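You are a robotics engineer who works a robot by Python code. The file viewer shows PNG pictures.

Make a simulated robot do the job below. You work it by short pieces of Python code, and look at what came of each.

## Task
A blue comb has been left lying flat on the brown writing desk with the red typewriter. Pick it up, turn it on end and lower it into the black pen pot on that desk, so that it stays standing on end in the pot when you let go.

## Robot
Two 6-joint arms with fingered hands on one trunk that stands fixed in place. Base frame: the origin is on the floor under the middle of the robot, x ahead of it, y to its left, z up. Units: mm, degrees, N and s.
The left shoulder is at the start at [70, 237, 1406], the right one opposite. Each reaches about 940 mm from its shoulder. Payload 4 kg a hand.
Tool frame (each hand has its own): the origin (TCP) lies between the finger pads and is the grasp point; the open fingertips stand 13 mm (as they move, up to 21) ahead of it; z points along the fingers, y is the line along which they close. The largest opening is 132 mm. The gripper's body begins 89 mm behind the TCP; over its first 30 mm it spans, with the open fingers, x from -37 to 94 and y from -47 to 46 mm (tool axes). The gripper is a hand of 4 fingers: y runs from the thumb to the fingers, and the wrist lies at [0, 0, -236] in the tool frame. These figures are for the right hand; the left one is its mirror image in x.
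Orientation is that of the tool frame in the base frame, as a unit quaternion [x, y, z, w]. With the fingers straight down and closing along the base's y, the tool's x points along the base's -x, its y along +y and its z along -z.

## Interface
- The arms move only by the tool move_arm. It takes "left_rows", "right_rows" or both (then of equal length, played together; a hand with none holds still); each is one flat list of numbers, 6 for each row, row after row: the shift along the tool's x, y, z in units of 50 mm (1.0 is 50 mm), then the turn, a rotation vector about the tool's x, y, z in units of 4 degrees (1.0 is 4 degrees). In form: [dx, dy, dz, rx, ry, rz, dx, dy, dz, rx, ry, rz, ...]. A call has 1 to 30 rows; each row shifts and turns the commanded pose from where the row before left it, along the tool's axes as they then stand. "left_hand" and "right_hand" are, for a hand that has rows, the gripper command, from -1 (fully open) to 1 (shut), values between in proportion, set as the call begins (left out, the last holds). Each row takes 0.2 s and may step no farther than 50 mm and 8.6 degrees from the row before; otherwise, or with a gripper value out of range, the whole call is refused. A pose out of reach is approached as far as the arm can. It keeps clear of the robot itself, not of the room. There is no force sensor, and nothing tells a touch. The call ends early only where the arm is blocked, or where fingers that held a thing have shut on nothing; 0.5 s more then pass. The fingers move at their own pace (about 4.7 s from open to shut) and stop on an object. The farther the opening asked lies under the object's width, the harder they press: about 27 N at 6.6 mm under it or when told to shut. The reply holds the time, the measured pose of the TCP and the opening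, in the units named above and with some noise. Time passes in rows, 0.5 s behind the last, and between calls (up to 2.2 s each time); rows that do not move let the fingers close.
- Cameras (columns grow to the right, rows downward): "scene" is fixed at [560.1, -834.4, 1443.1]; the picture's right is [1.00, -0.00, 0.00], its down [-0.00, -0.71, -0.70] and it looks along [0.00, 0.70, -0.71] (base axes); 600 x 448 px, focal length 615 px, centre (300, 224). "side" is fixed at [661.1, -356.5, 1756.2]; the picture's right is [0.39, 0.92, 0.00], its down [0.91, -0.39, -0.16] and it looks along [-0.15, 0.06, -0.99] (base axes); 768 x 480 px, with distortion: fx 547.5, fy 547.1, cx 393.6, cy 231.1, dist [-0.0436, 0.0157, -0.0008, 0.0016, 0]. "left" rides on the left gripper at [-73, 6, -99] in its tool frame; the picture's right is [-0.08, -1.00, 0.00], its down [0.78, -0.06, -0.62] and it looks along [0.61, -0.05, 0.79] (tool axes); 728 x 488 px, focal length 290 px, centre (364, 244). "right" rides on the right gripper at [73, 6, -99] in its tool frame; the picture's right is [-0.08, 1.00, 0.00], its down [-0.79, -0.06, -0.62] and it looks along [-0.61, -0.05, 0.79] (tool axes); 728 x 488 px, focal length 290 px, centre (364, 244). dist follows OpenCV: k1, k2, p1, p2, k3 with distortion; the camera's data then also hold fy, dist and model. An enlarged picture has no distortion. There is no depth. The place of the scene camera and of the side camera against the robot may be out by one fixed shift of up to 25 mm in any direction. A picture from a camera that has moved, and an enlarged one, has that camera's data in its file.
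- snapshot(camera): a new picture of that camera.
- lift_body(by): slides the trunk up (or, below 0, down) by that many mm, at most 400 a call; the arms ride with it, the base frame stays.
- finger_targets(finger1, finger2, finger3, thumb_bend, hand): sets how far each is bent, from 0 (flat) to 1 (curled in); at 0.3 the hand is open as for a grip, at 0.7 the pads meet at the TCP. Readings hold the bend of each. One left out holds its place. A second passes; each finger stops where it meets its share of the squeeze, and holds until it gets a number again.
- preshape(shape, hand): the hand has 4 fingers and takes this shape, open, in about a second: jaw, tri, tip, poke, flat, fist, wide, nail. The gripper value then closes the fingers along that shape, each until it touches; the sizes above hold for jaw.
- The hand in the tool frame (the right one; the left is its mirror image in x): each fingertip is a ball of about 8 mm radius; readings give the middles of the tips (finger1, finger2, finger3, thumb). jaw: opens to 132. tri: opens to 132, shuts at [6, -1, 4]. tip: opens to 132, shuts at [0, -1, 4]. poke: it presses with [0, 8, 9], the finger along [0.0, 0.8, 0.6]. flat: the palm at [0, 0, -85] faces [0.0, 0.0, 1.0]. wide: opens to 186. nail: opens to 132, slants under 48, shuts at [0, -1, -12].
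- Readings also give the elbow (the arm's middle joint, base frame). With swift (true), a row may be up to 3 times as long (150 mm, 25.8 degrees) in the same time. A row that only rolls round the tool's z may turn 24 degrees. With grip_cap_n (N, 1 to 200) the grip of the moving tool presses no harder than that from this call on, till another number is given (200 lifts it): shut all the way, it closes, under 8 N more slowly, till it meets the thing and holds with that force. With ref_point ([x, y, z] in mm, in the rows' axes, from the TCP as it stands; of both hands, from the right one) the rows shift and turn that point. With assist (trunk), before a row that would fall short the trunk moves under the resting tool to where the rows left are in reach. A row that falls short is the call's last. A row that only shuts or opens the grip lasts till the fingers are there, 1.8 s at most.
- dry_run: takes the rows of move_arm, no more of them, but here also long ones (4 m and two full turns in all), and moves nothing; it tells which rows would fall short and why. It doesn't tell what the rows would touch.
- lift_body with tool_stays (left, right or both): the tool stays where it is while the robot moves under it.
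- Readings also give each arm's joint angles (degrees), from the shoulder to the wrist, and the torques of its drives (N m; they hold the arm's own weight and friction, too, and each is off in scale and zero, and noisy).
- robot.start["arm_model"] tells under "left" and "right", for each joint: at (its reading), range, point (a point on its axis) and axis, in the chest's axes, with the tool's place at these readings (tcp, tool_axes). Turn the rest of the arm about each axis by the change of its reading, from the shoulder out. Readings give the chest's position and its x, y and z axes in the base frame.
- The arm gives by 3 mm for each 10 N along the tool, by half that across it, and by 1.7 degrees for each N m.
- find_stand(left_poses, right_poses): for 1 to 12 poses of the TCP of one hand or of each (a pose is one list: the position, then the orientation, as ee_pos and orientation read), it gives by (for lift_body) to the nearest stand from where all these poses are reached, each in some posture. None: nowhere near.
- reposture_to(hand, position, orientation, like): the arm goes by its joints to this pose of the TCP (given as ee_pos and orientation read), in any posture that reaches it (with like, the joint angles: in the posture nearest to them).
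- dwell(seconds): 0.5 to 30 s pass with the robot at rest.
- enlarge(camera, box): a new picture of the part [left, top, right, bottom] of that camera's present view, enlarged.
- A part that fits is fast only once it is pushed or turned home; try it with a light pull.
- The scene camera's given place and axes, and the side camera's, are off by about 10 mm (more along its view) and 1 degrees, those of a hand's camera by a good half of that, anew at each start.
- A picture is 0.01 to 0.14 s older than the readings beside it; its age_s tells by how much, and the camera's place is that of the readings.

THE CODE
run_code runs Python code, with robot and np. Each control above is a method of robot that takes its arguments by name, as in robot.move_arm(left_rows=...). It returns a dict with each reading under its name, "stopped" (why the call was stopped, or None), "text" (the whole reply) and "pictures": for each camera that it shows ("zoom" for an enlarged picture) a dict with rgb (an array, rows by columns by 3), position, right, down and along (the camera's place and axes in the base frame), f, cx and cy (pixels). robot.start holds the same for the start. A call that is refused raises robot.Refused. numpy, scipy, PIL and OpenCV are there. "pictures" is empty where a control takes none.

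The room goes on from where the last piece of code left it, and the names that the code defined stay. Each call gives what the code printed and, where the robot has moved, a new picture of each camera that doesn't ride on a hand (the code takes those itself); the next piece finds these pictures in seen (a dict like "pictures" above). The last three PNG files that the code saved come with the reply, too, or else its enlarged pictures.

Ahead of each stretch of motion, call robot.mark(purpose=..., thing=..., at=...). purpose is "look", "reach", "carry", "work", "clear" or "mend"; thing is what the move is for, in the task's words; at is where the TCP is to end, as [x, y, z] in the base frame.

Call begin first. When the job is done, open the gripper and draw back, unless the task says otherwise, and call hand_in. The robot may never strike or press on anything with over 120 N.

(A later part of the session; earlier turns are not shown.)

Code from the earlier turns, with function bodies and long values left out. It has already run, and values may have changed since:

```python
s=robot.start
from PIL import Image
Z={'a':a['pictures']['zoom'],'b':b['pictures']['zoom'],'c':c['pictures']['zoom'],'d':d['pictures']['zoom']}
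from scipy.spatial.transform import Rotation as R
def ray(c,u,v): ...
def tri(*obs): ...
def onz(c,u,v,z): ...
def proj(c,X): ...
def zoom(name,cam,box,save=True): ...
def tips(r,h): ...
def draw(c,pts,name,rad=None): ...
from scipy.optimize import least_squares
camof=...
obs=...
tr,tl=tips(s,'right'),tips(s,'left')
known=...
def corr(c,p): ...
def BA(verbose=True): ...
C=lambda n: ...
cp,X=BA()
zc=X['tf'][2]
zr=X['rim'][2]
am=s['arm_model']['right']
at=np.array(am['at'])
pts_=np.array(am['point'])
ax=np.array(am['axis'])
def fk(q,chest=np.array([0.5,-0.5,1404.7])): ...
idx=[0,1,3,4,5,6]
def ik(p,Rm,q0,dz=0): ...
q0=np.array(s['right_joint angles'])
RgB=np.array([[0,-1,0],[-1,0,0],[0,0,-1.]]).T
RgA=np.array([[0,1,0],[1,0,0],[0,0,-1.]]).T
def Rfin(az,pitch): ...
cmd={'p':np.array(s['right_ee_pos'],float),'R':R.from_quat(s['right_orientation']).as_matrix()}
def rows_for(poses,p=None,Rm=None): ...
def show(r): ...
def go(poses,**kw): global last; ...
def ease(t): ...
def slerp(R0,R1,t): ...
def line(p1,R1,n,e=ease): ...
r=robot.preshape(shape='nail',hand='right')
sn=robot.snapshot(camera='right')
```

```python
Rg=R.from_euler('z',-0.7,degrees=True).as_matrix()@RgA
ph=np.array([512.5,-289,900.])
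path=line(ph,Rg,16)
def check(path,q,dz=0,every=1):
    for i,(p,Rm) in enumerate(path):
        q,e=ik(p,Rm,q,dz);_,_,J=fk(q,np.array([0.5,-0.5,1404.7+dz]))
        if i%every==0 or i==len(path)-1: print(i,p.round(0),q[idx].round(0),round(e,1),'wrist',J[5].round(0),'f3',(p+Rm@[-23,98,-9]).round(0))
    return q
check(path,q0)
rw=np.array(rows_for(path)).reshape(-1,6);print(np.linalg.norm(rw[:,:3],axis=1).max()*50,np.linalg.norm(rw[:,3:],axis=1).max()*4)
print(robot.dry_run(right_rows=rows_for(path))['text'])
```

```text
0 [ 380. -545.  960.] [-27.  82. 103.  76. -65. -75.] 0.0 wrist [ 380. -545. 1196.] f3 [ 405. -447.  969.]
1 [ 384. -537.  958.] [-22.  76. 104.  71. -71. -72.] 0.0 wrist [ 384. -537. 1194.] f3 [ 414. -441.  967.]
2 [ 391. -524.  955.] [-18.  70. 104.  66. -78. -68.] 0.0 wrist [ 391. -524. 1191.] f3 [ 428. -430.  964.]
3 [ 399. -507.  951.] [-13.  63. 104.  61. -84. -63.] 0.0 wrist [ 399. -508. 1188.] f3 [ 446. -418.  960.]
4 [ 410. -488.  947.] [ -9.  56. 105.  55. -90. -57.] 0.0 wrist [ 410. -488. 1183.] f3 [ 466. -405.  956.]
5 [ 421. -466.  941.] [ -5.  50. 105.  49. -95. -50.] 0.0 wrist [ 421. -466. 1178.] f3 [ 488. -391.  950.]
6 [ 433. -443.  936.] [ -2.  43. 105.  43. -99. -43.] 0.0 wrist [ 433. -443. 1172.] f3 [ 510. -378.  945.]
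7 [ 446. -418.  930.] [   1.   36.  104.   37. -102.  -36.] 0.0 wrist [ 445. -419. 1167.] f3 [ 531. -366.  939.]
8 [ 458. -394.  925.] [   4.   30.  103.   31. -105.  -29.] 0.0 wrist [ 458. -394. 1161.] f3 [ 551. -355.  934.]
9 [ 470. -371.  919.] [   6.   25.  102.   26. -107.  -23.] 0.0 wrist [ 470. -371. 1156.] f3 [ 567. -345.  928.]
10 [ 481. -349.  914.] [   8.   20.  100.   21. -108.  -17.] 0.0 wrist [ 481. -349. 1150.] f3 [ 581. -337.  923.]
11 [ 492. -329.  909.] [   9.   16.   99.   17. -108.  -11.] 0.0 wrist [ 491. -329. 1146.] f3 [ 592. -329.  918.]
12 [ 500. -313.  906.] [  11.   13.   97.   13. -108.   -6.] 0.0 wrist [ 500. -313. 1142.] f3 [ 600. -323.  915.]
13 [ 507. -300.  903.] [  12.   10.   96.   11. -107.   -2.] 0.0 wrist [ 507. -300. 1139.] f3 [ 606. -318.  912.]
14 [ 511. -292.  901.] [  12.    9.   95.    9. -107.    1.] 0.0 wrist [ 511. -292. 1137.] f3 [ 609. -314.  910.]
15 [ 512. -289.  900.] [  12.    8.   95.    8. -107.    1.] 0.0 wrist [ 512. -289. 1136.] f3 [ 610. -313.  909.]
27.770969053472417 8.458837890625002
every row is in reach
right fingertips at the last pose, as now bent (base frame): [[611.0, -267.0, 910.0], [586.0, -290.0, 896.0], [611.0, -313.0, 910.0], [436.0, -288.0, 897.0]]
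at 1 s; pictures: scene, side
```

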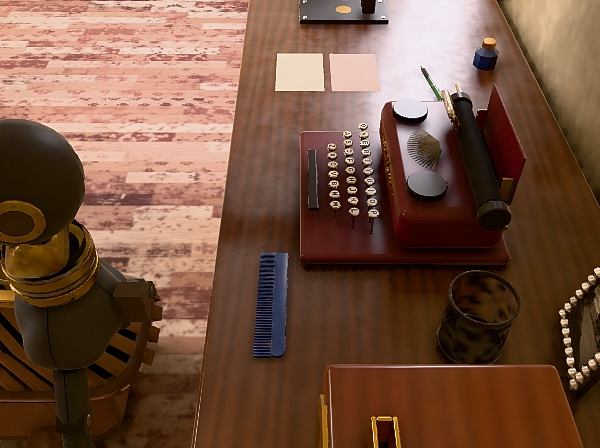

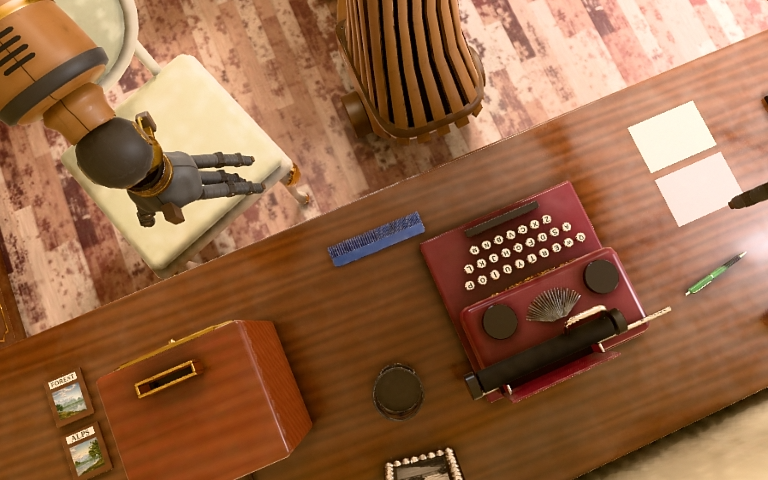

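```python
robot.mark(purpose='reach',thing='blue comb',at=[512.5,-289,788])
r=go(path,right_hand=1-2*48/132)
r2=r
def snap(name,cam='right',save=True):
    sn=robot.snapshot(camera=cam);Z[name]=sn['pictures'][cam];camof[name]=cam
    if save: Image.fromarray(Z[name]['rgb']).save(name+'.png')
    return sn
def zoom(name,cam,box,save=True):
    r=robot.enlarge(camera=cam,box=box);Z[name]=r['pictures']['zoom'];camof[name]=cam
    if save: Image.fromarray(Z[name]['rgb']).save(name+'.png')
    return Z[name]
snap('r2');zoom('r2z','right',[230,10,500,250])
```

```text
stopped None
time 4.5
right_ee_pos [512.3, -289.1, 900.8]
right_orientation [0.711, 0.703, 0.0, -0.001]
right_finger_gap 48.4
right_bend [0.0, 0.59, 0.0, 0.42]
right_fingertips [[23.6, 103.1, -13.1], [-0.4, 31.9, -10.9], [-23.2, 102.6, -12.5], [0.2, -33.8, -11.6]]
right_joint angles [12.4, 8.4, 0.0, 94.8, 8.7, -107.4, 1.4]
right_joint torques [9.93, 1.32, -0.08, 10.17, 0.12, -0.11, -0.18]
chest position [0.4, -0.3, 1404.5]
at 5 s; pictures: scene, side, r2.png, r2z.png
```

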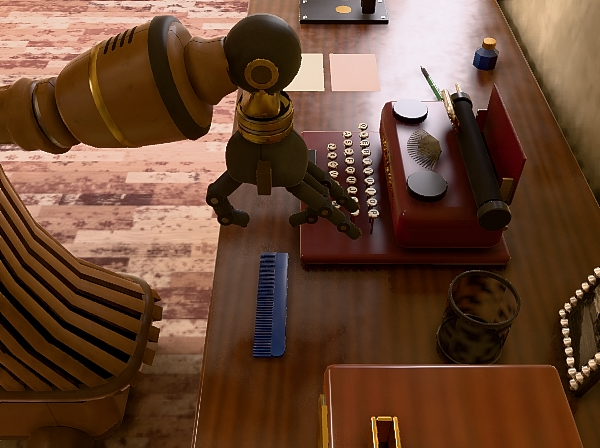

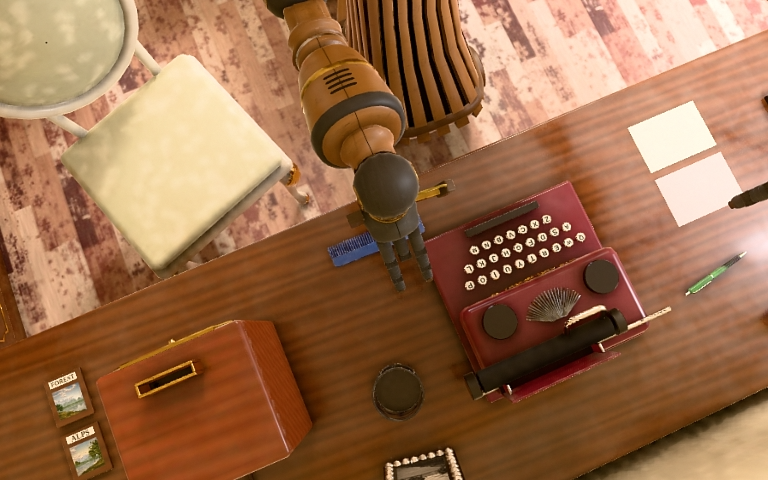

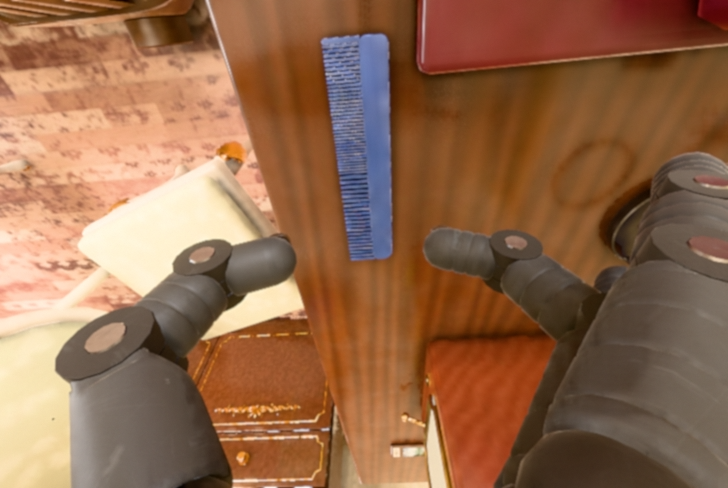

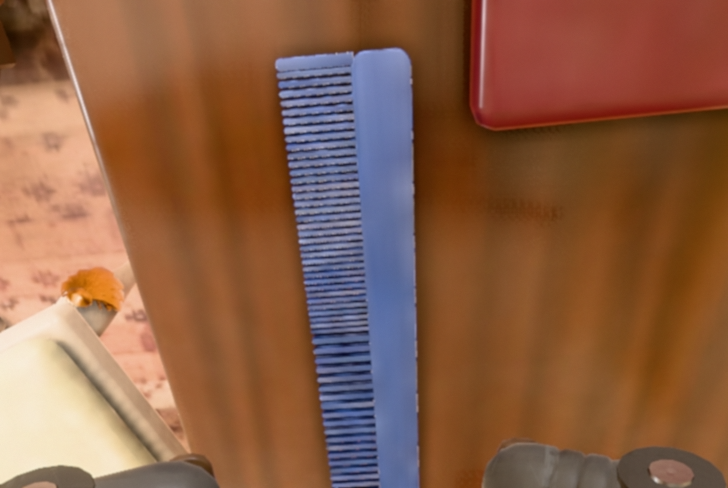

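```python
zoom('r2y','right',[255,170,475,310])
zoom('s2','scene',[205,170,335,260]);draw(C('s2'),tips(r2,'right'),'s2',8)
print([proj(C('s2'),X_).round(1) for X_ in tips(r2,'right')])
print([proj(C('r2y'),X_).round(1) for X_ in tips(r2,'right')])
for k in('tf','jf'): print(k,proj(C('r2z'),X[k]))
for k in('tn','jn'): print(k,proj(C('r2y'),X[k]))
```

```text
[array([679.5, 186.1]), array([416.6, 250.6]), array([686. , 311.5]), array([170.8, 243.9])]
[array([1426.1,   49.5]), array([625.4, 278.2]), array([1186.9,  394.7]), array([ 53.7, 311.6])]
tf [275.29831819  62.57281934]
jf [350.73177155  55.89536332]
tn [315.97095599 309.93167752]
jn [394.40922522 304.04275943]
at 5 s; pictures: r2y.png, s2.png
```

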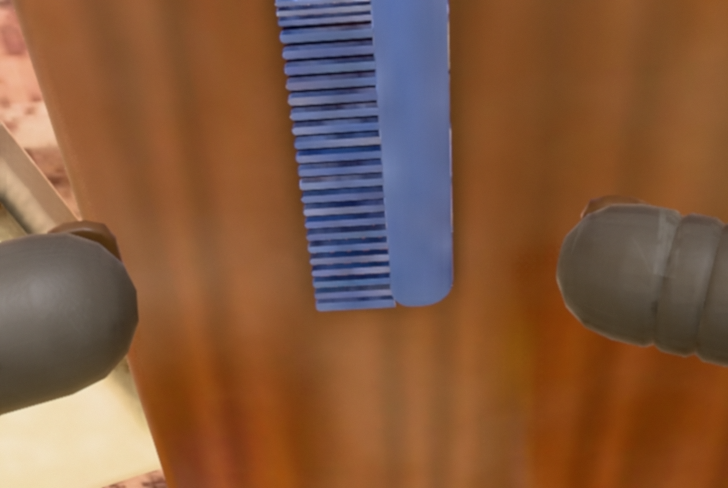

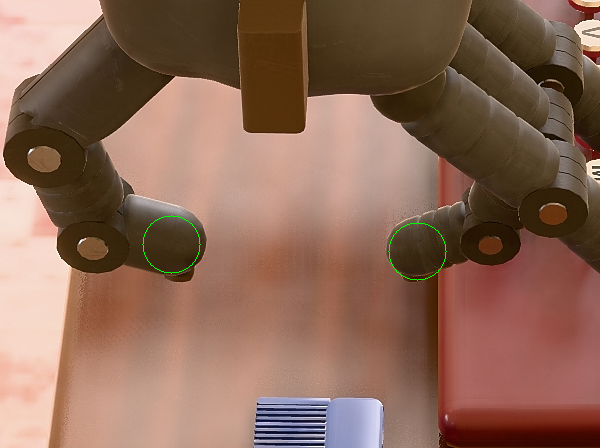

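```python
t2=tips(r2,'right')
obs['tf'].append(('r2z',275,59));obs['jf'].append(('r2z',354,52));obs['tn'].append(('r2y',316,311));obs['jn'].append(('r2y',395,306))
known+=[(t2[1],'s2',415,248,2.5),(t2[3],'s2',173,237,2.5),(t2[1],'r2y',627,272,4),(t2[3],'r2y',58,311,4)]
r3=robot.lift_body(by=-60);show(r3);print(r3['left_ee_pos'])
cmd['p']=cmd['p']+[0,0,-60]
snap('r3');zoom('r3z','right',[270,50,450,200]);zoom('r3y','right',[270,220,450,350])
```

```text
stopped None
time 5.8
right_ee_pos [512.1, -288.6, 841.0]
right_orientation [0.711, 0.703, 0.0, -0.001]
right_finger_gap 48.4
right_bend [0.0, 0.59, 0.0, 0.42]
right_fingertips [[23.6, 103.1, -13.1], [-0.4, 31.9, -10.9], [-23.2, 102.6, -12.5], [0.2, -33.8, -11.6]]
right_joint angles [12.5, 8.4, 0.0, 94.7, 8.6, -107.3, 1.3]
right_joint torques [9.92, 0.46, -0.03, 9.32, -0.05, -0.14, -0.16]
chest position [0.3, -0.2, 1346.7]
[698.5, 236.5, 961.5]
at 6 s; pictures: scene, side, r3.png, r3z.png, r3y.png
```

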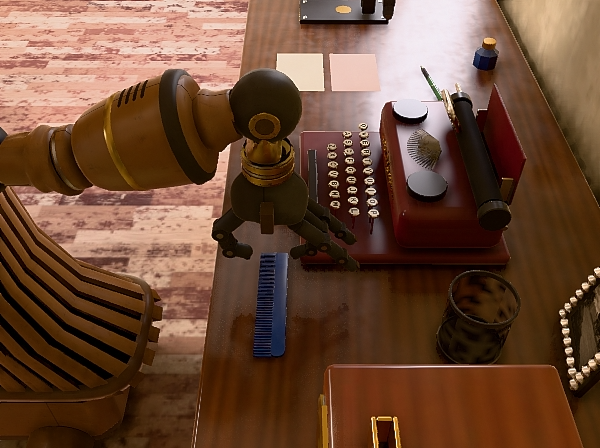

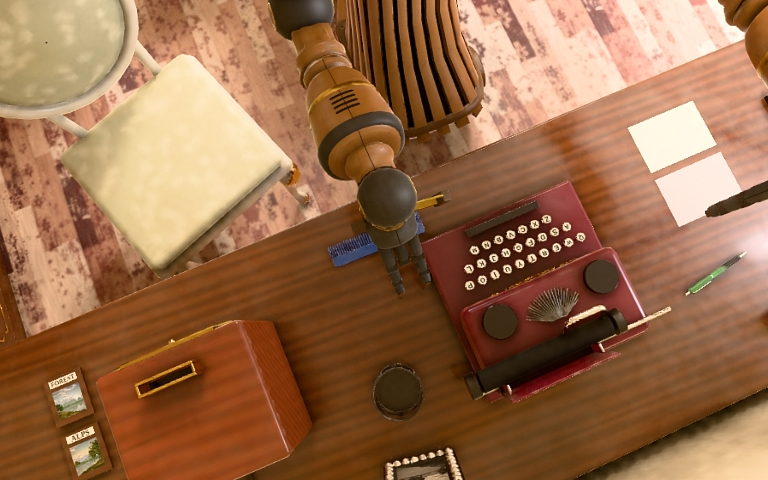

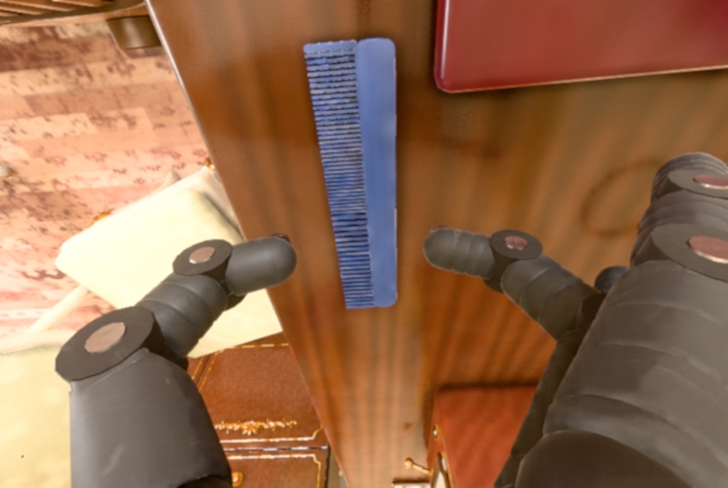

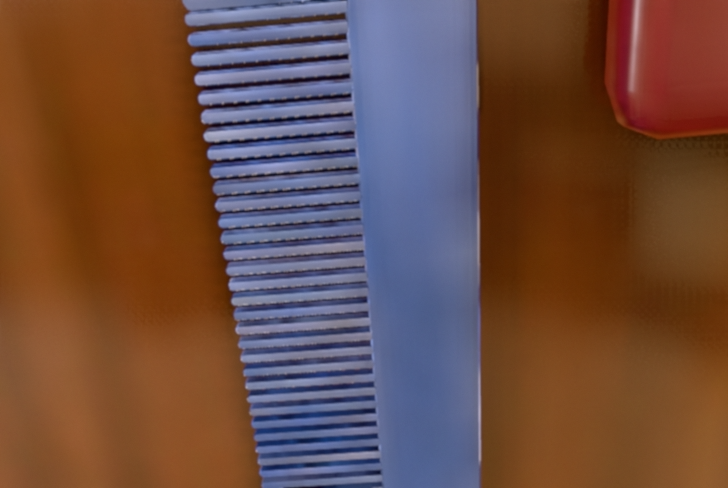

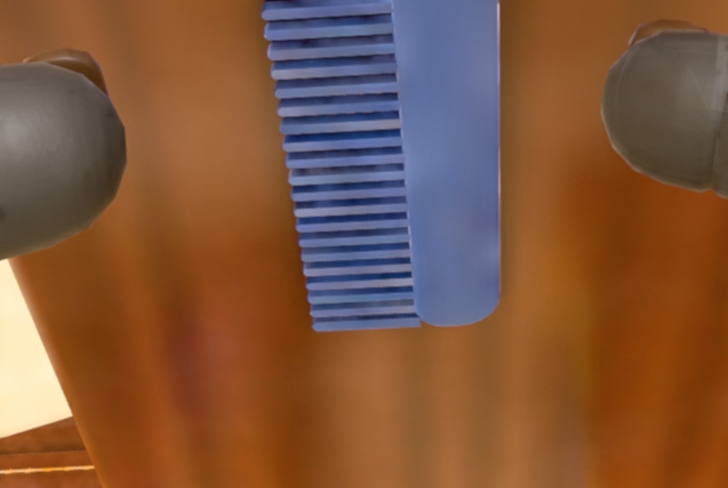

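```python
zoom('r3x','right',[280,10,430,110])
zoom('s3','scene',[210,215,320,297])
zoom('s4','scene',[235,315,310,371])
t3=tips(r3,'right')
print([proj(C('s3'),X_).round(1) for X_ in t3])
```

```text
[array([758.8, 132.5]), array([464.4, 208. ]), array([765.3, 280. ]), array([189.3, 200.5])]
at 6 s; pictures: r3x.png, s3.png, s4.png
```

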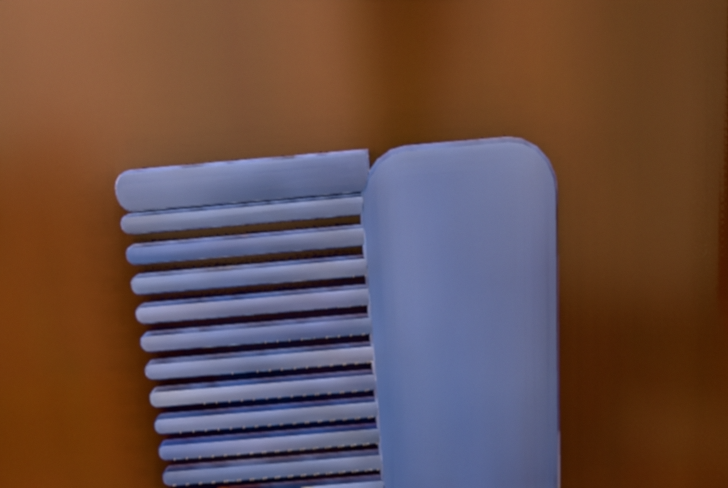

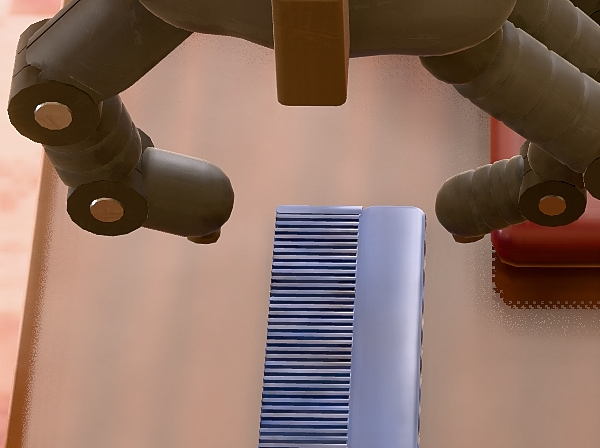

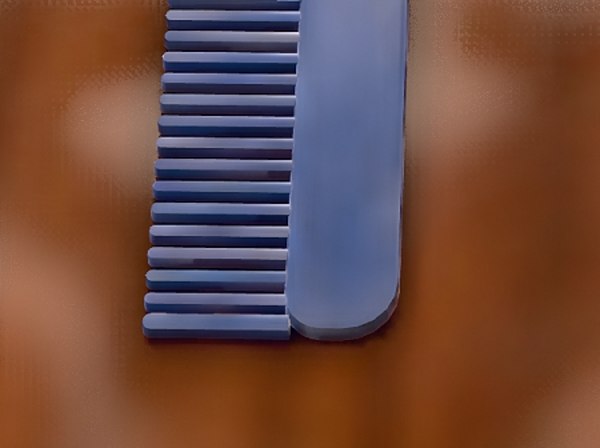

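```python
obs['tf']+=[('r3x',115,172),('s3',277,206)];obs['jf']+=[('r3x',368,150),('s3',362,206)]
obs['tn']+=[('r3y',312,331),('s4',143,330)];obs['jn']=[('b',134,361),('r2y',395,306),('r3y',420,326),('s4',290,331)]
known+=[(t3[1],'s3',465,205,3),(t3[3],'s3',198,194,4)]
cp,X=BA()
zc=X['tf'][2]
for n,u,v in [('r3z',481,300),('r3z',479,100),('r3z',231,300),('r3z',199,98),('r3y',500,200),('r3y',288,177),('r3z',660,138),('r3z',727,133)]: print(n,u,v,onz(C(n),u,v,zc))
print('tw',onz(C('r3'),600,79,793),onz(C('r3'),500,88,793))
print('bottom edge',proj(C('s4'),X['jn']),proj(C('s4'),X['jn']-[0,0,3]))
print(t3)
```

```text
rms 0.5550145420919802 2.478215625228785
scene [-1.219e+01 -5.490e+00  2.380e+00  5.400e-01 -1.000e-02 -2.700e-01]
side [13.77 -6.56 -0.94  0.09 -0.23  0.19]
left [-2.09  0.04  6.05 -0.48  0.25 -0.59]
right [ 1.32 -1.07  7.02 -0.11  0.32 -0.1 ]
tf [ 493.4 -228.2  784.1] [0.5 0.6 0.8]
tn [ 491.1 -403.   784.3] [0.5 0.6 0.8]
jf [ 515.9 -228.4  784.2] [0.4 0.6 0.8]
jn [ 514.1 -402.9  784.3] [0.5 0.6 0.8]
p1 [502.3 338.9 781.8] [1.6 1.3 1.4]
p2 [597.2 338.9 781.7] [1.5 1.2 1.4]
p3 [597.1 199.1 781.8] [1.2 1.  1.3]
p4 [502.2 198.9 781.8] [1.3 1.1 1.3]
p5 [612.2 338.9 781.8] [1.5 1.2 1.4]
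p6 [707.1 338.7 781.8] [1.4 1.2 1.4]
p7 [706.8 199.5 781.7] [1.2 1.  1.3]
p8 [612.1 199.  781.8] [1.2 1.  1.3]
Q [653.6   2.6 841.2] [0.8 0.9 0.9]
A [627.5  -8.9 833.4] [0.8 0.9 0.9]
Zk [601.6 -31.9 825.8] [0.8 0.9 0.9]
M [ 601.6 -170.3  825.9] [0.6 0.9 0.9]
N [ 601.6 -147.   826.3] [0.6 0.8 0.9]
U [ 653.4 -135.5  841.7] [0.6 0.9 0.9]
J [ 627.6 -147.2  834.2] [0.6 0.9 0.9]
Pk [ 653.7 -204.1  841.2] [0.7 0.9 0.9]
rim [ 765.5 -382.9  875.3] [1.1 0.9 1.7]
r3z 481 300 [ 532.3 -273.3  784.1]
r3z 479 100 [ 532.5 -245.   784.1]
r3z 231 300 [ 492.5 -270.   784.1]
r3z 199 98 [ 493.1 -241.5  784.1]
r3y 500 200 [ 531.1 -367.8  784.1]
r3y 288 177 [ 491.3 -358.5  784.1]
r3z 660 138 [ 558.5 -252.   784.1]
r3z 727 133 [ 568.  -252.2  784.1]
tw [ 619.7 -250.2  793. ] [ 577.5 -250.2  793. ]
bottom edge [289.30217179 330.28524171] [289.87562875 340.90295976]
[[ 615.47877889 -266.18664551  853.98651667]
 [ 544.00872905 -289.37639595  851.85404164]
 [ 614.44837671 -312.97709224  853.32141056]
 [ 478.32077479 -288.03409797  852.6483346 ]]
at 6 s; pictures: none, as the robot has not moved
```

```python
robot.mark(purpose='reach',thing='blue comb',at=[513.3,-289,778])
r4=go(line([513.4,-289.2,777.5],Rg,9,e=lambda t:1-(1-ease(t))**1.25))
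snap('r4');zoom('r4z','right',[255,170,475,310]);zoom('s5','scene',[205,240,325,330])
```

```text
stopped None
time 8.1
right_ee_pos [512.0, -289.4, 778.1]
right_orientation [0.711, 0.703, 0.0, -0.001]
right_finger_gap 48.4
right_bend [0.0, 0.59, 0.0, 0.42]
right_fingertips [[23.6, 103.1, -13.1], [-0.4, 31.9, -10.9], [-23.2, 102.6, -12.5], [0.2, -33.8, -11.6]]
right_joint angles [11.2, 7.3, 0.0, 85.8, 7.2, -97.2, 0.0]
right_joint torques [10.25, 0.63, -0.03, 9.51, -0.01, -0.13, -0.15]
chest position [0.5, -0.1, 1346.7]
at 8 s; pictures: scene, side, r4.png, r4z.png, s5.png
```

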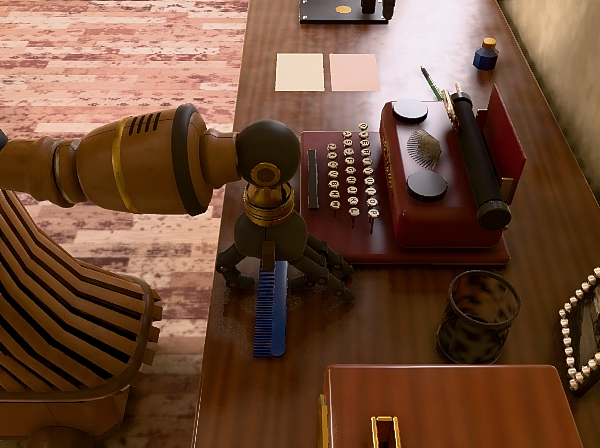

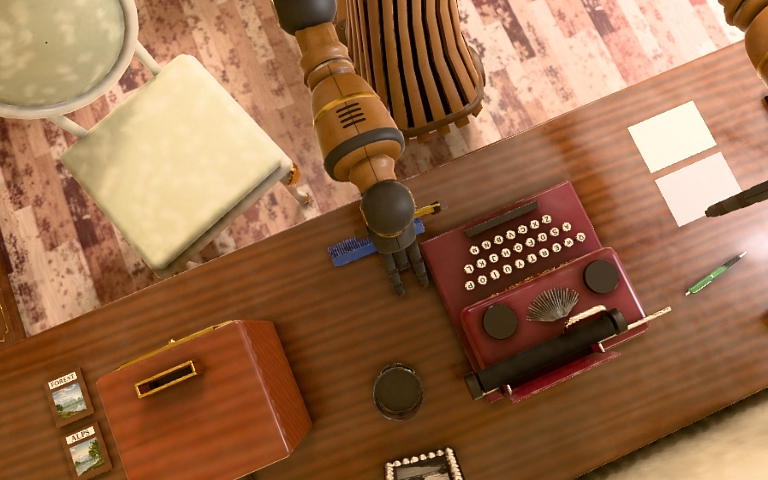

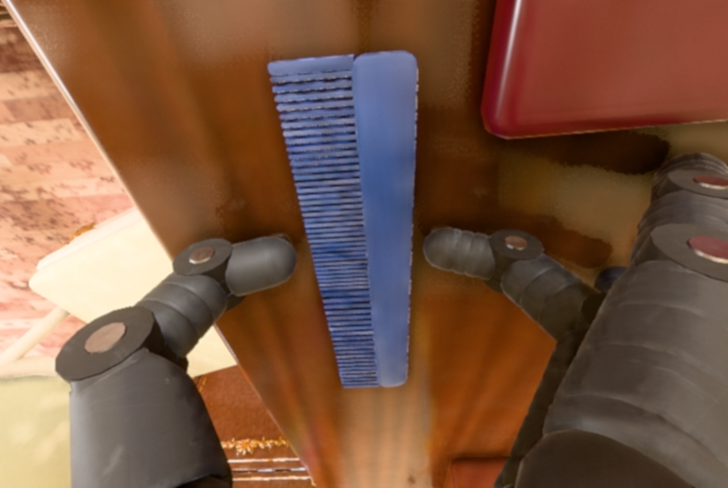

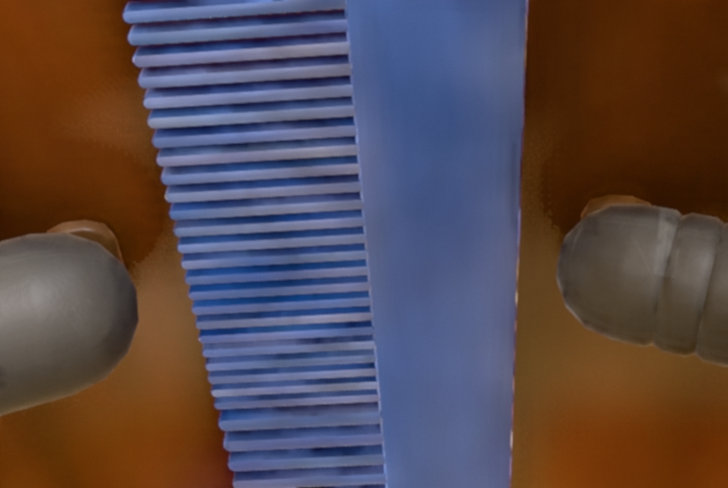

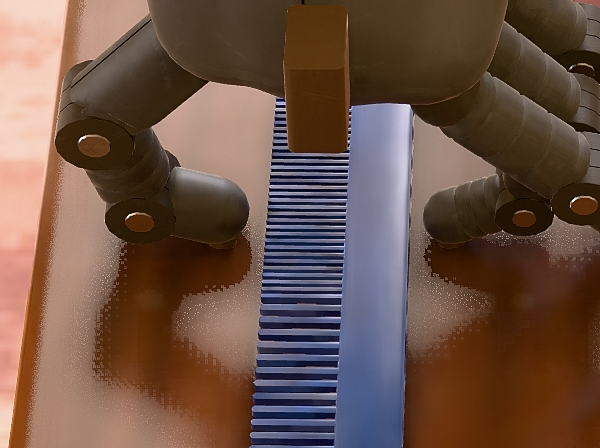

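```python
zoom('r4x','right',[255,25,435,145])
z=zoom('s6','scene',[232,272,312,312],save=False)
im=z['rgb'].astype(float);im=np.clip((im/255)**0.6*300,0,255).astype(np.uint8)
Image.fromarray(im).resize((1200,896),Image.LANCZOS).save('s6.png')
zoom('r4y','right',[310,320,440,410])
t4=tips(r4,'right');print(t4)
print([proj(C('s6'),X_).round(1)*2 for X_ in t4])
for zd in (778,779,780,781): print(zd,[(proj(C('s6'),[X_[0],X_[1],2*zd-X_[2]])*2).round(0) for X_ in t4[[1,3]]])
for k in('tf','jf'): print(k,proj(C('r4x'),X[k]))
for k in('tn','jn'): print(k,proj(C('r4y'),X[k]))
print(z['f'])
```

```text
[[ 615.37877889 -266.98664551  791.08651667]
 [ 543.90872905 -290.17639595  788.95404164]
 [ 614.34837671 -313.77709224  790.42141056]
 [ 478.22077479 -288.83409797  789.7483346 ]]
[array([1721.,  119.]), array([952.6, 325.4]), array([1737.2,  521. ]), array([235.4, 307. ])]
778 [array([953., 475.]), array([250., 468.])]
779 [array([953., 462.]), array([248., 454.])]
780 [array([953., 448.]), array([247., 441.])]
781 [array([953., 435.]), array([246., 427.])]
tf [ 38.07984653 185.17264522]
jf [383.12102285 155.85158467]
tn [186.12280946 371.27634213]
jn [381.8332753  362.81412245]
4615.8
at 8 s; pictures: r4x.png, s6.png, r4y.png
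```

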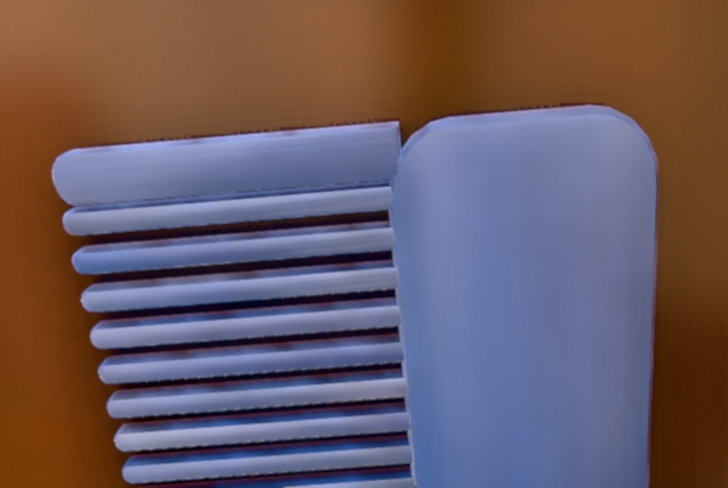

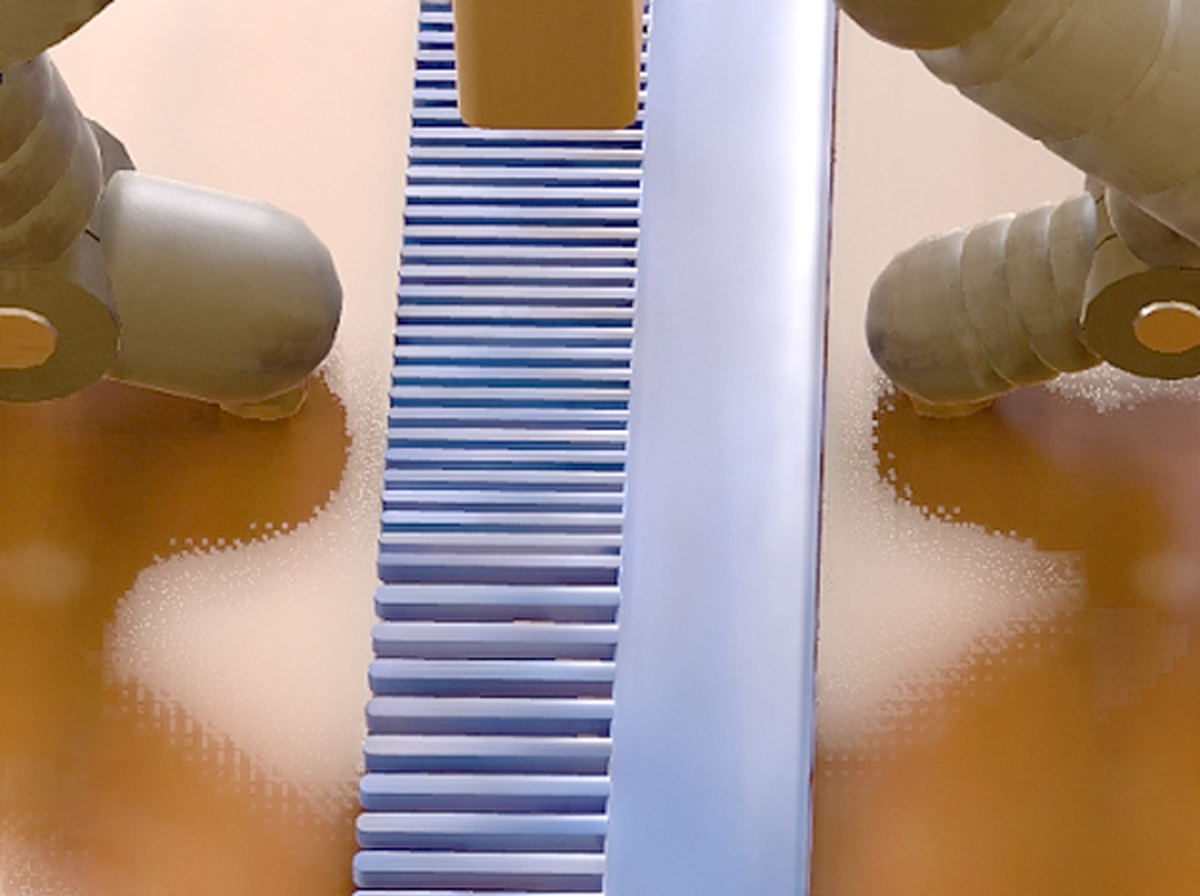

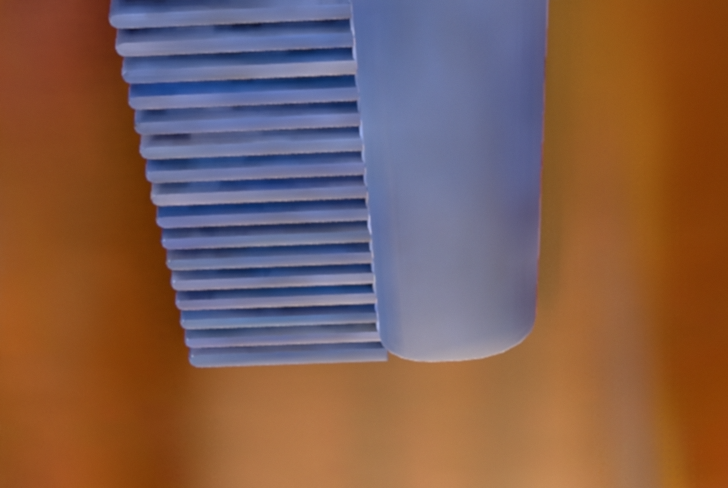

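```python
robot.mark(purpose='reach',thing='blue comb',at=[513,-289,776])
r5=go([(cmd['p']+[0.4,0,-2.0],Rg)])
r6=go([(cmd['p'],Rg)],right_hand=1,grip_cap_n=5)
print(r6['text'][:200])
def bright(name,cam,box,sc=2):
    z=zoom(name,cam,box,save=False)
    im=z['rgb'].astype(float);im=np.clip((im/255)**0.7*280,0,255).astype(np.uint8)
    Image.fromarray(im).resize((im.shape[1]*sc,im.shape[0]*sc),Image.LANCZOS).save(name+'.png')
zoom('r6z','right',[255,170,475,310]);bright('s7','scene',[232,272,312,312])
```

```text
stopped None
time 8.5
right_ee_pos [512.7, -290.3, 776.8]
right_orientation [0.711, 0.703, 0.0, -0.001]
right_finger_gap 48.4
right_bend [0.0, 0.6, 0.0, 0.42]
right_fingertips [[23.6, 103.1, -13.1], [-1.1, 31.1, -11.4], [-23.2, 102.6, -12.5], [0.2, -33.8, -11.6]]
right_joint angles [11.3, 7.3, 0.0, 85.6, 7.2, -97.0, 0.0]
right_joint torques [9.7, 0.27, -0.11, 8.62, -0.07, -0.07, -0.14]
chest position [0.3, 0.0, 1346.7]
stopped None
time 10.0
right_ee_pos [514.7, -289.0, 778.9]
right_orientation [0.711, 0.703, 0.002, 0.001]
right_finger_gap 33.3
right_bend [0.06, 0.66, 0.06, 0.46]
right_fingertips [[22.4, 96.7, -7.2], [-0.2, 24.6, -10.9], [-22.6, 97.6, -7.7], [0.3, -26.7, -12.2]]
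right_joint angles [11.2, 7.3, 0.0, 85.9, 7.2, -96.8, 0.1]
right_joint torques [7.82, 0.9, -0.16, 7.68, 0.12, -0.53, -0.08]
chest position [0.0, 0.2, 1346.7]
time: 10.0
left_ee_pos: [698.2, 236.8, 961.1]
left_orientation: [0.0, 1.0, 0.0, 0.0]
left_finger_gap: 131.6
left_shape: jaw
left_bend: [0.3, 0.3, 0.3, 0.3]
left_fingertips: [[-22.8, 73.9, 4.3], [-0.4,
at 10 s; pictures: scene, side, r6z.png, s7.png
```

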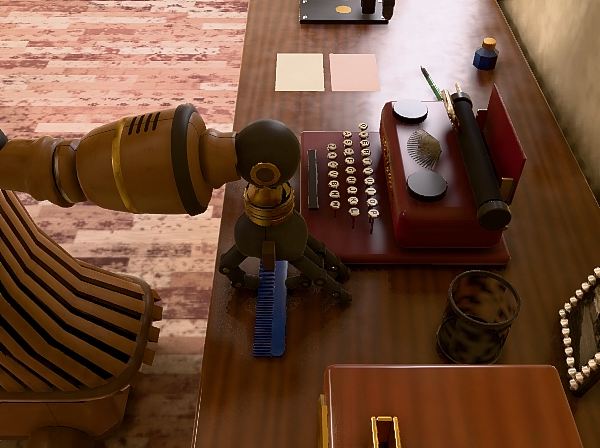

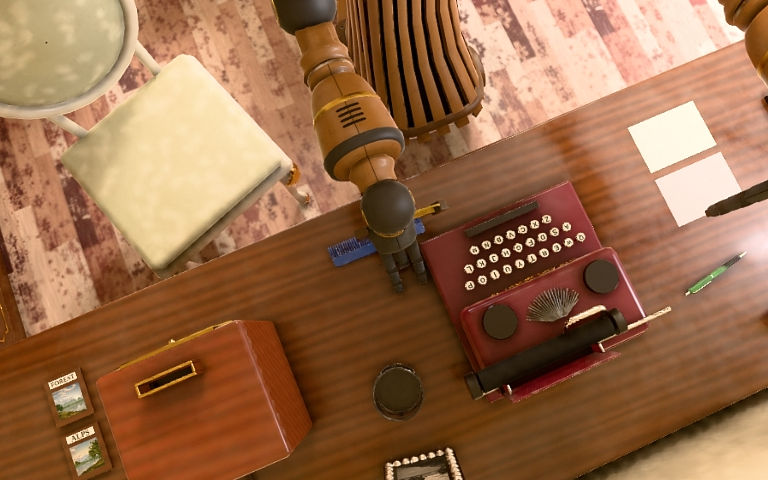

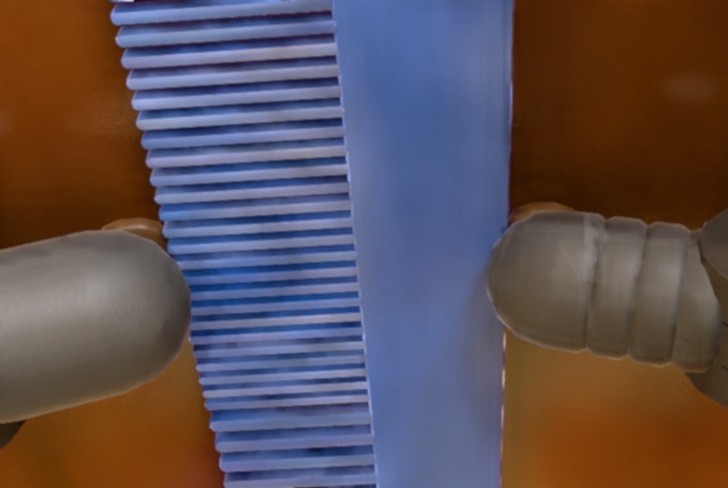

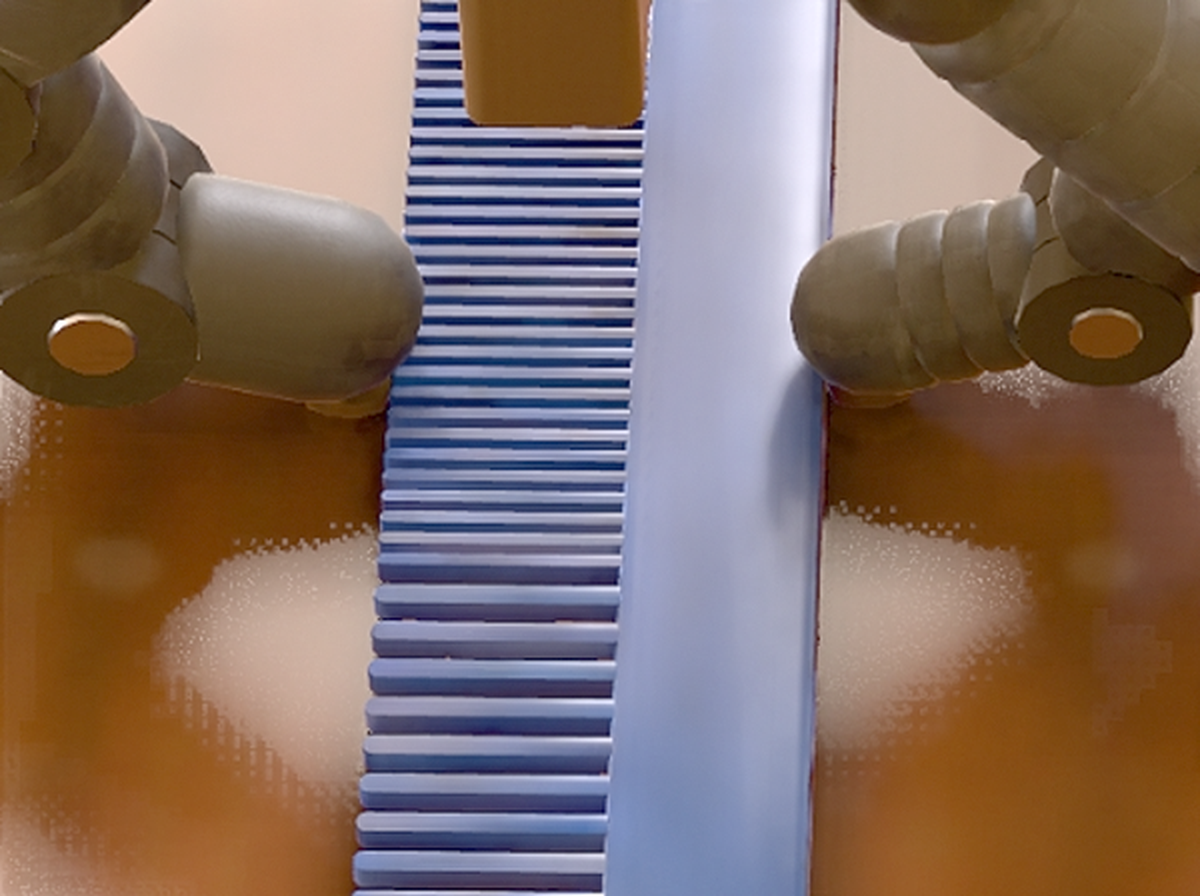

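```python
robot.mark(purpose='carry',thing='blue comb',at=[514,-289,820])
p0=cmd['p'].copy()
r7=go([(p0+[0,0,h],Rg) for h in (5,12,20,28,36,44)])
snap('r7');zoom('s8','scene',[200,215,370,375])
```

```text
stopped None
time 11.7
right_ee_pos [512.8, -288.2, 820.3]
right_orientation [0.711, 0.703, 0.0, -0.001]
right_finger_gap 33.0
right_bend [0.11, 0.65, 0.11, 0.47]
right_fingertips [[23.2, 91.8, -4.0], [-0.2, 24.6, -10.9], [-22.7, 91.3, -3.7], [0.3, -26.7, -12.2]]
right_joint angles [12.0, 7.9, 0.0, 91.8, 8.0, -103.9, 0.9]
right_joint torques [10.49, 1.24, -0.02, 9.52, 0.03, -0.2, -0.13]
chest position [0.5, -0.1, 1346.7]
at 12 s; pictures: scene, side, r7.png, s8.png
```

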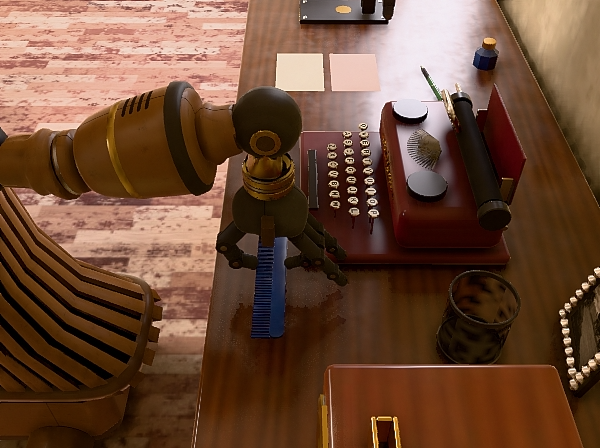

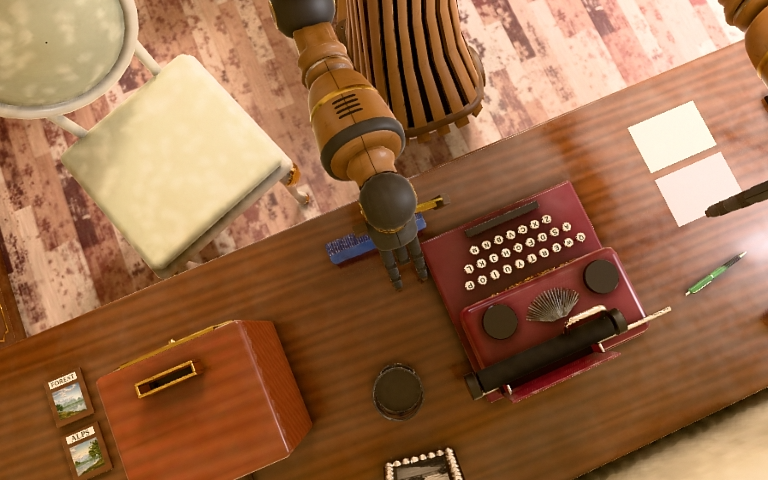

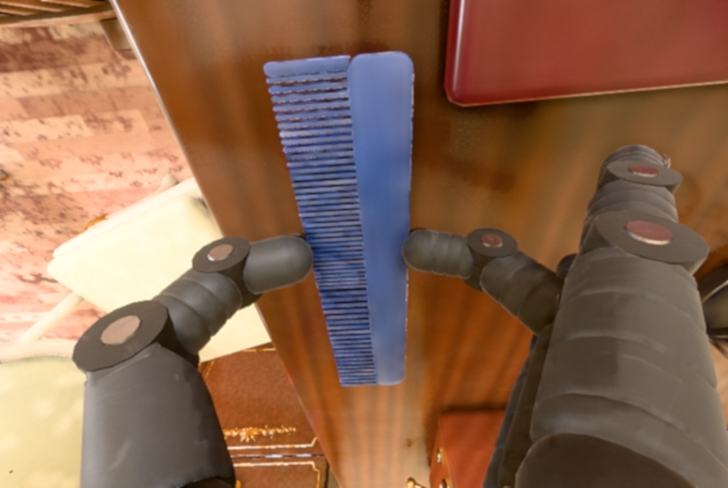

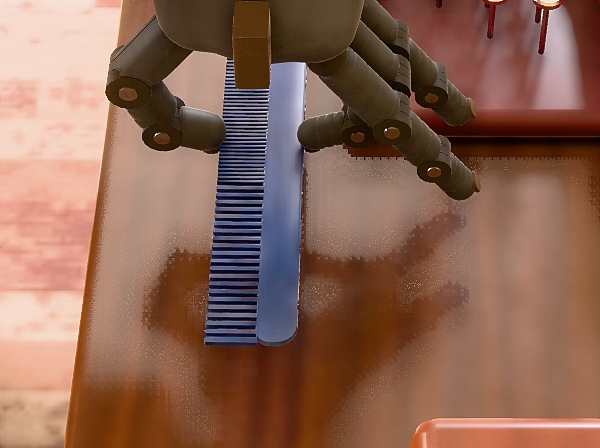

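```python
def pose(r): return np.array(r['right_ee_pos']),R.from_quat(r['right_orientation']).as_matrix()
def intool(r,Xw):
    p,Rm=pose(r);return (Rm.T@(np.array(Xw)-p)).round(1)
for o in [((C('s8'),205,344),(C('r7'),341,386)),((C('s8'),257,344),(C('r7'),377,384))]:
    t=tri(*o);print(t,intool(r7,t[0]))
# refine the pot: fit circles to rim pictures
def circ_res(par,sets):
    cx,cy,z,rad=par;out=[]
    for n,pl in sets:
        for u,v in pl:
            p,d=ray(C(n),u,v);P_=p+d*(z-p[2])/d[2];out.append(np.hypot(P_[0]-cx,P_[1]-cy)-rad)
    return out
sets=[('d',[(231,267),(517,267),(373,118),(373,415)]),('c',[(203,145),(427,192),(290,78),(340,253)])]
so=least_squares(circ_res,[765,-383,875,37],args=(sets,));print('inner rim',so.x.round(1),so.fun.round(1))
pot=np.array([765.5,-382.9]);zrim=876
az,pitch=15,10
Rf=Rfin(az,pitch);dirn=np.array([np.cos(np.radians(az)),np.sin(np.radians(az)),0])
foot_t=np.array([-114.5,-1.5,-1.5])
def tcp_for_foot(f,Rm=None): return np.array(f,float)-(Rf if Rm is None else Rm)@foot_t
pa=tcp_for_foot([*pot,zrim+22]);pe=tcp_for_foot(np.r_[pot,785]+11*dirn);print(pa,pe)
def bez(P_,t):
    P_=[np.array(p,float) for p in P_]
    while len(P_)>1: P_=[a+(b-a)*t for a,b in zip(P_[:-1],P_[1:])]
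    return P_[0]
def trap(t,a=0.25):
    v=1/(1-a)
    return v*t*t/(2*a) if t<a else (1-v*(1-t)**2/(2*a) if t>1-a else v*(t-a/2))
p0=cmd['p'].copy();N=26
ctrl=[p0,p0+[15,0,130],pa+[-50,15,55],pa]
carry=[(bez(ctrl,trap(i/N)),slerp(Rg,Rf,trap(i/N))) for i in range(1,N+1)]
q=check(carry,r7['right_joint angles'],-58)
print([ (p+Rm@foot_t).round(0).tolist() for p,Rm in carry])
check([(pa+(pe-pa)*i/5,Rf) for i in range(1,6)],q,-58)
rw=np.array(rows_for(carry)).reshape(-1,6);print(np.linalg.norm(rw[:,:3],axis=1).max()*50,np.linalg.norm(rw[:,3:],axis=1).max()*4)
```

```text
(array([ 491. , -402.3,  823.3]), [0.0, 0.0]) [-114.3  -20.5   -3.1]
(array([ 513.7, -402.1,  823.1]), [0.3, 0.3]) [-113.9    2.2   -3. ]
inner rim [ 764.8 -382.4  877.7   37.4] [ 0.1  0.1  0.   0.4 -0.  -0.5 -0.1 -0.1]
[ 786.52033464 -378.82053258 1010.50001545] [ 797.14551873 -375.97352308  897.50001545]
0 [ 514. -289.  821.] [  12.    8.   92.    8. -104.    1.] 0.0 wrist [ 513. -290. 1057.] f3 [ 612. -314.  830.]
1 [ 515. -289.  826.] [  12.    9.   93.   10. -104.    2.] 0.0 wrist [ 511. -294. 1062.] f3 [ 612. -315.  836.]
2 [ 516. -289.  833.] [  11.   10.   94.   12. -104.    4.] 0.0 wrist [ 508. -299. 1069.] f3 [ 613. -318.  844.]
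3 [ 519. -290.  844.] [  11.   11.   96.   16. -103.    7.] 0.0 wrist [ 505. -307. 1079.] f3 [ 614. -322.  856.]
4 [ 524. -291.  857.] [  11.   14.   98.   20. -103.   10.] 0.0 wrist [ 501. -317. 1091.] f3 [ 617. -327.  872.]
5 [ 531. -293.  874.] [  11.   16.  100.   26. -101.   15.] 0.0 wrist [ 498. -330. 1105.] f3 [ 622. -334.  889.]
6 [ 541. -297.  892.] [ 11.  19. 101.  31. -99.  19.] 0.0 wrist [ 495. -345. 1119.] f3 [ 629. -343.  909.]
7 [ 554. -301.  910.] [ 12.  22. 101.  37. -96.  24.] 0.0 wrist [ 495. -359. 1131.] f3 [ 639. -353.  928.]
8 [ 568. -305.  927.] [ 12.  25. 101.  42. -92.  28.] 0.0 wrist [ 495. -373. 1141.] f3 [ 649. -363.  946.]
9 [ 584. -310.  943.] [ 13.  27. 101.  46. -88.  31.] 0.0 wrist [ 497. -387. 1149.] f3 [ 661. -374.  962.]
10 [ 601. -316.  958.] [ 14.  29. 100.  49. -84.  34.] 0.0 wrist [ 500. -399. 1155.] f3 [ 673. -385.  977.]
11 [ 619. -322.  972.] [ 14.  31.  99.  52. -79.  36.] 0.0 wrist [ 504. -411. 1159.] f3 [ 686. -396.  989.]
12 [ 637. -328.  984.] [ 15.  32.  97.  55. -75.  38.] 0.0 wrist [ 509. -422. 1160.] f3 [ 699. -406. 1000.]
13 [ 656. -335.  995.] [ 16.  32.  95.  57. -70.  39.] 0.0 wrist [ 515. -431. 1159.] f3 [ 713. -417. 1009.]
14 [ 674. -341. 1005.] [ 17.  33.  93.  59. -66.  40.] 0.0 wrist [ 521. -439. 1156.] f3 [ 726. -427. 1016.]
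15 [ 692. -347. 1013.] [ 18.  32.  90.  60. -61.  41.] 0.0 wrist [ 527. -445. 1150.] f3 [ 739. -437. 1021.]
16 [ 710. -353. 1019.] [ 19.  32.  88.  62. -56.  42.] 0.0 wrist [ 533. -449. 1142.] f3 [ 752. -445. 1024.]
17 [ 727. -359. 1023.] [ 20.  31.  85.  63. -51.  42.] 0.0 wrist [ 539. -452. 1132.] f3 [ 763. -454. 1024.]
18 [ 743. -365. 1024.] [ 21.  30.  82.  65. -46.  42.] 0.0 wrist [ 545. -453. 1120.] f3 [ 774. -461. 1022.]
19 [ 757. -369. 1024.] [ 21.  28.  79.  67. -41.  41.] 0.0 wrist [ 551. -452. 1105.] f3 [ 783. -467. 1017.]
20 [ 767. -373. 1022.] [ 22.  27.  77.  70. -37.  39.] 0.0 wrist [ 555. -450. 1091.] f3 [ 789. -471. 1011.]
21 [ 775. -375. 1019.] [ 22.  26.  74.  72. -33.  37.] 0.0 wrist [ 558. -447. 1077.] f3 [ 794. -474. 1004.]
22 [ 781. -377. 1016.] [ 22.  25.  73.  75. -30.  35.] 0.0 wrist [ 560. -444. 1067.] f3 [ 797. -475.  998.]
23 [ 784. -378. 1013.] [ 22.  24.  71.  77. -28.  33.] 0.0 wrist [ 561. -441. 1058.] f3 [ 798. -476.  994.]
24 [ 786. -379. 1011.] [ 22.  24.  71.  79. -27.  32.] 0.0 wrist [ 561. -440. 1053.] f3 [ 799. -477.  990.]
25 [ 787. -379. 1011.] [ 22.  24.  70.  80. -27.  31.] 0.0 wrist [ 562. -439. 1051.] f3 [ 799. -477.  989.]
[[511.0, -404.0, 822.0], [510.0, -404.0, 825.0], [509.0, -404.0, 830.0], [508.0, -404.0, 837.0], [509.0, -404.0, 845.0], [512.0, -405.0, 855.0], [517.0, -405.0, 866.0], [526.0, -406.0, 876.0], [536.0, -407.0, 885.0], [549.0, -408.0, 894.0], [563.0, -408.0, 901.0], [578.0, -408.0, 908.0], [595.0, -408.0, 914.0], [613.0, -408.0, 918.0], [632.0, -407.0, 921.0], [650.0, -406.0, 924.0], [669.0, -404.0, 924.0], [688.0, -402.0, 924.0], [707.0, -399.0, 921.0], [724.0, -396.0, 918.0], [738.0, -392.0, 913.0], [748.0, -389.0, 908.0], [756.0, -387.0, 904.0], [761.0, -385.0, 901.0], [765.0, -383.0, 899.0], [766.0, -383.0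, 898.0]]
0 [ 789. -378.  988.] [ 23.  23.  66.  86. -26.  23.] 0.0 wrist [ 564. -438. 1029.] f3 [ 802. -476.  967.]
1 [ 791. -378.  965.] [ 24.  21.  61.  93. -26.  14.] 0.0 wrist [ 566. -438. 1006.] f3 [ 804. -476.  944.]
2 [ 793. -377.  943.] [ 25.  20.  56. 100. -26.   4.] 0.0 wrist [ 568. -437.  984.] f3 [ 806. -475.  922.]
3 [ 795. -377.  920.] [ 27.  19.  49. 108. -27.  -6.] 0.0 wrist [ 570. -437.  961.] f3 [ 808. -475.  899.]
4 [ 797. -376.  898.] [ 30.  18.  41. 117. -29. -17.] 0.0 wrist [ 572. -436.  939.] f3 [ 810. -474.  876.]
23.326809553684065 5.371123724188371
at 12 s; pictures: none, as the robot has not moved
```

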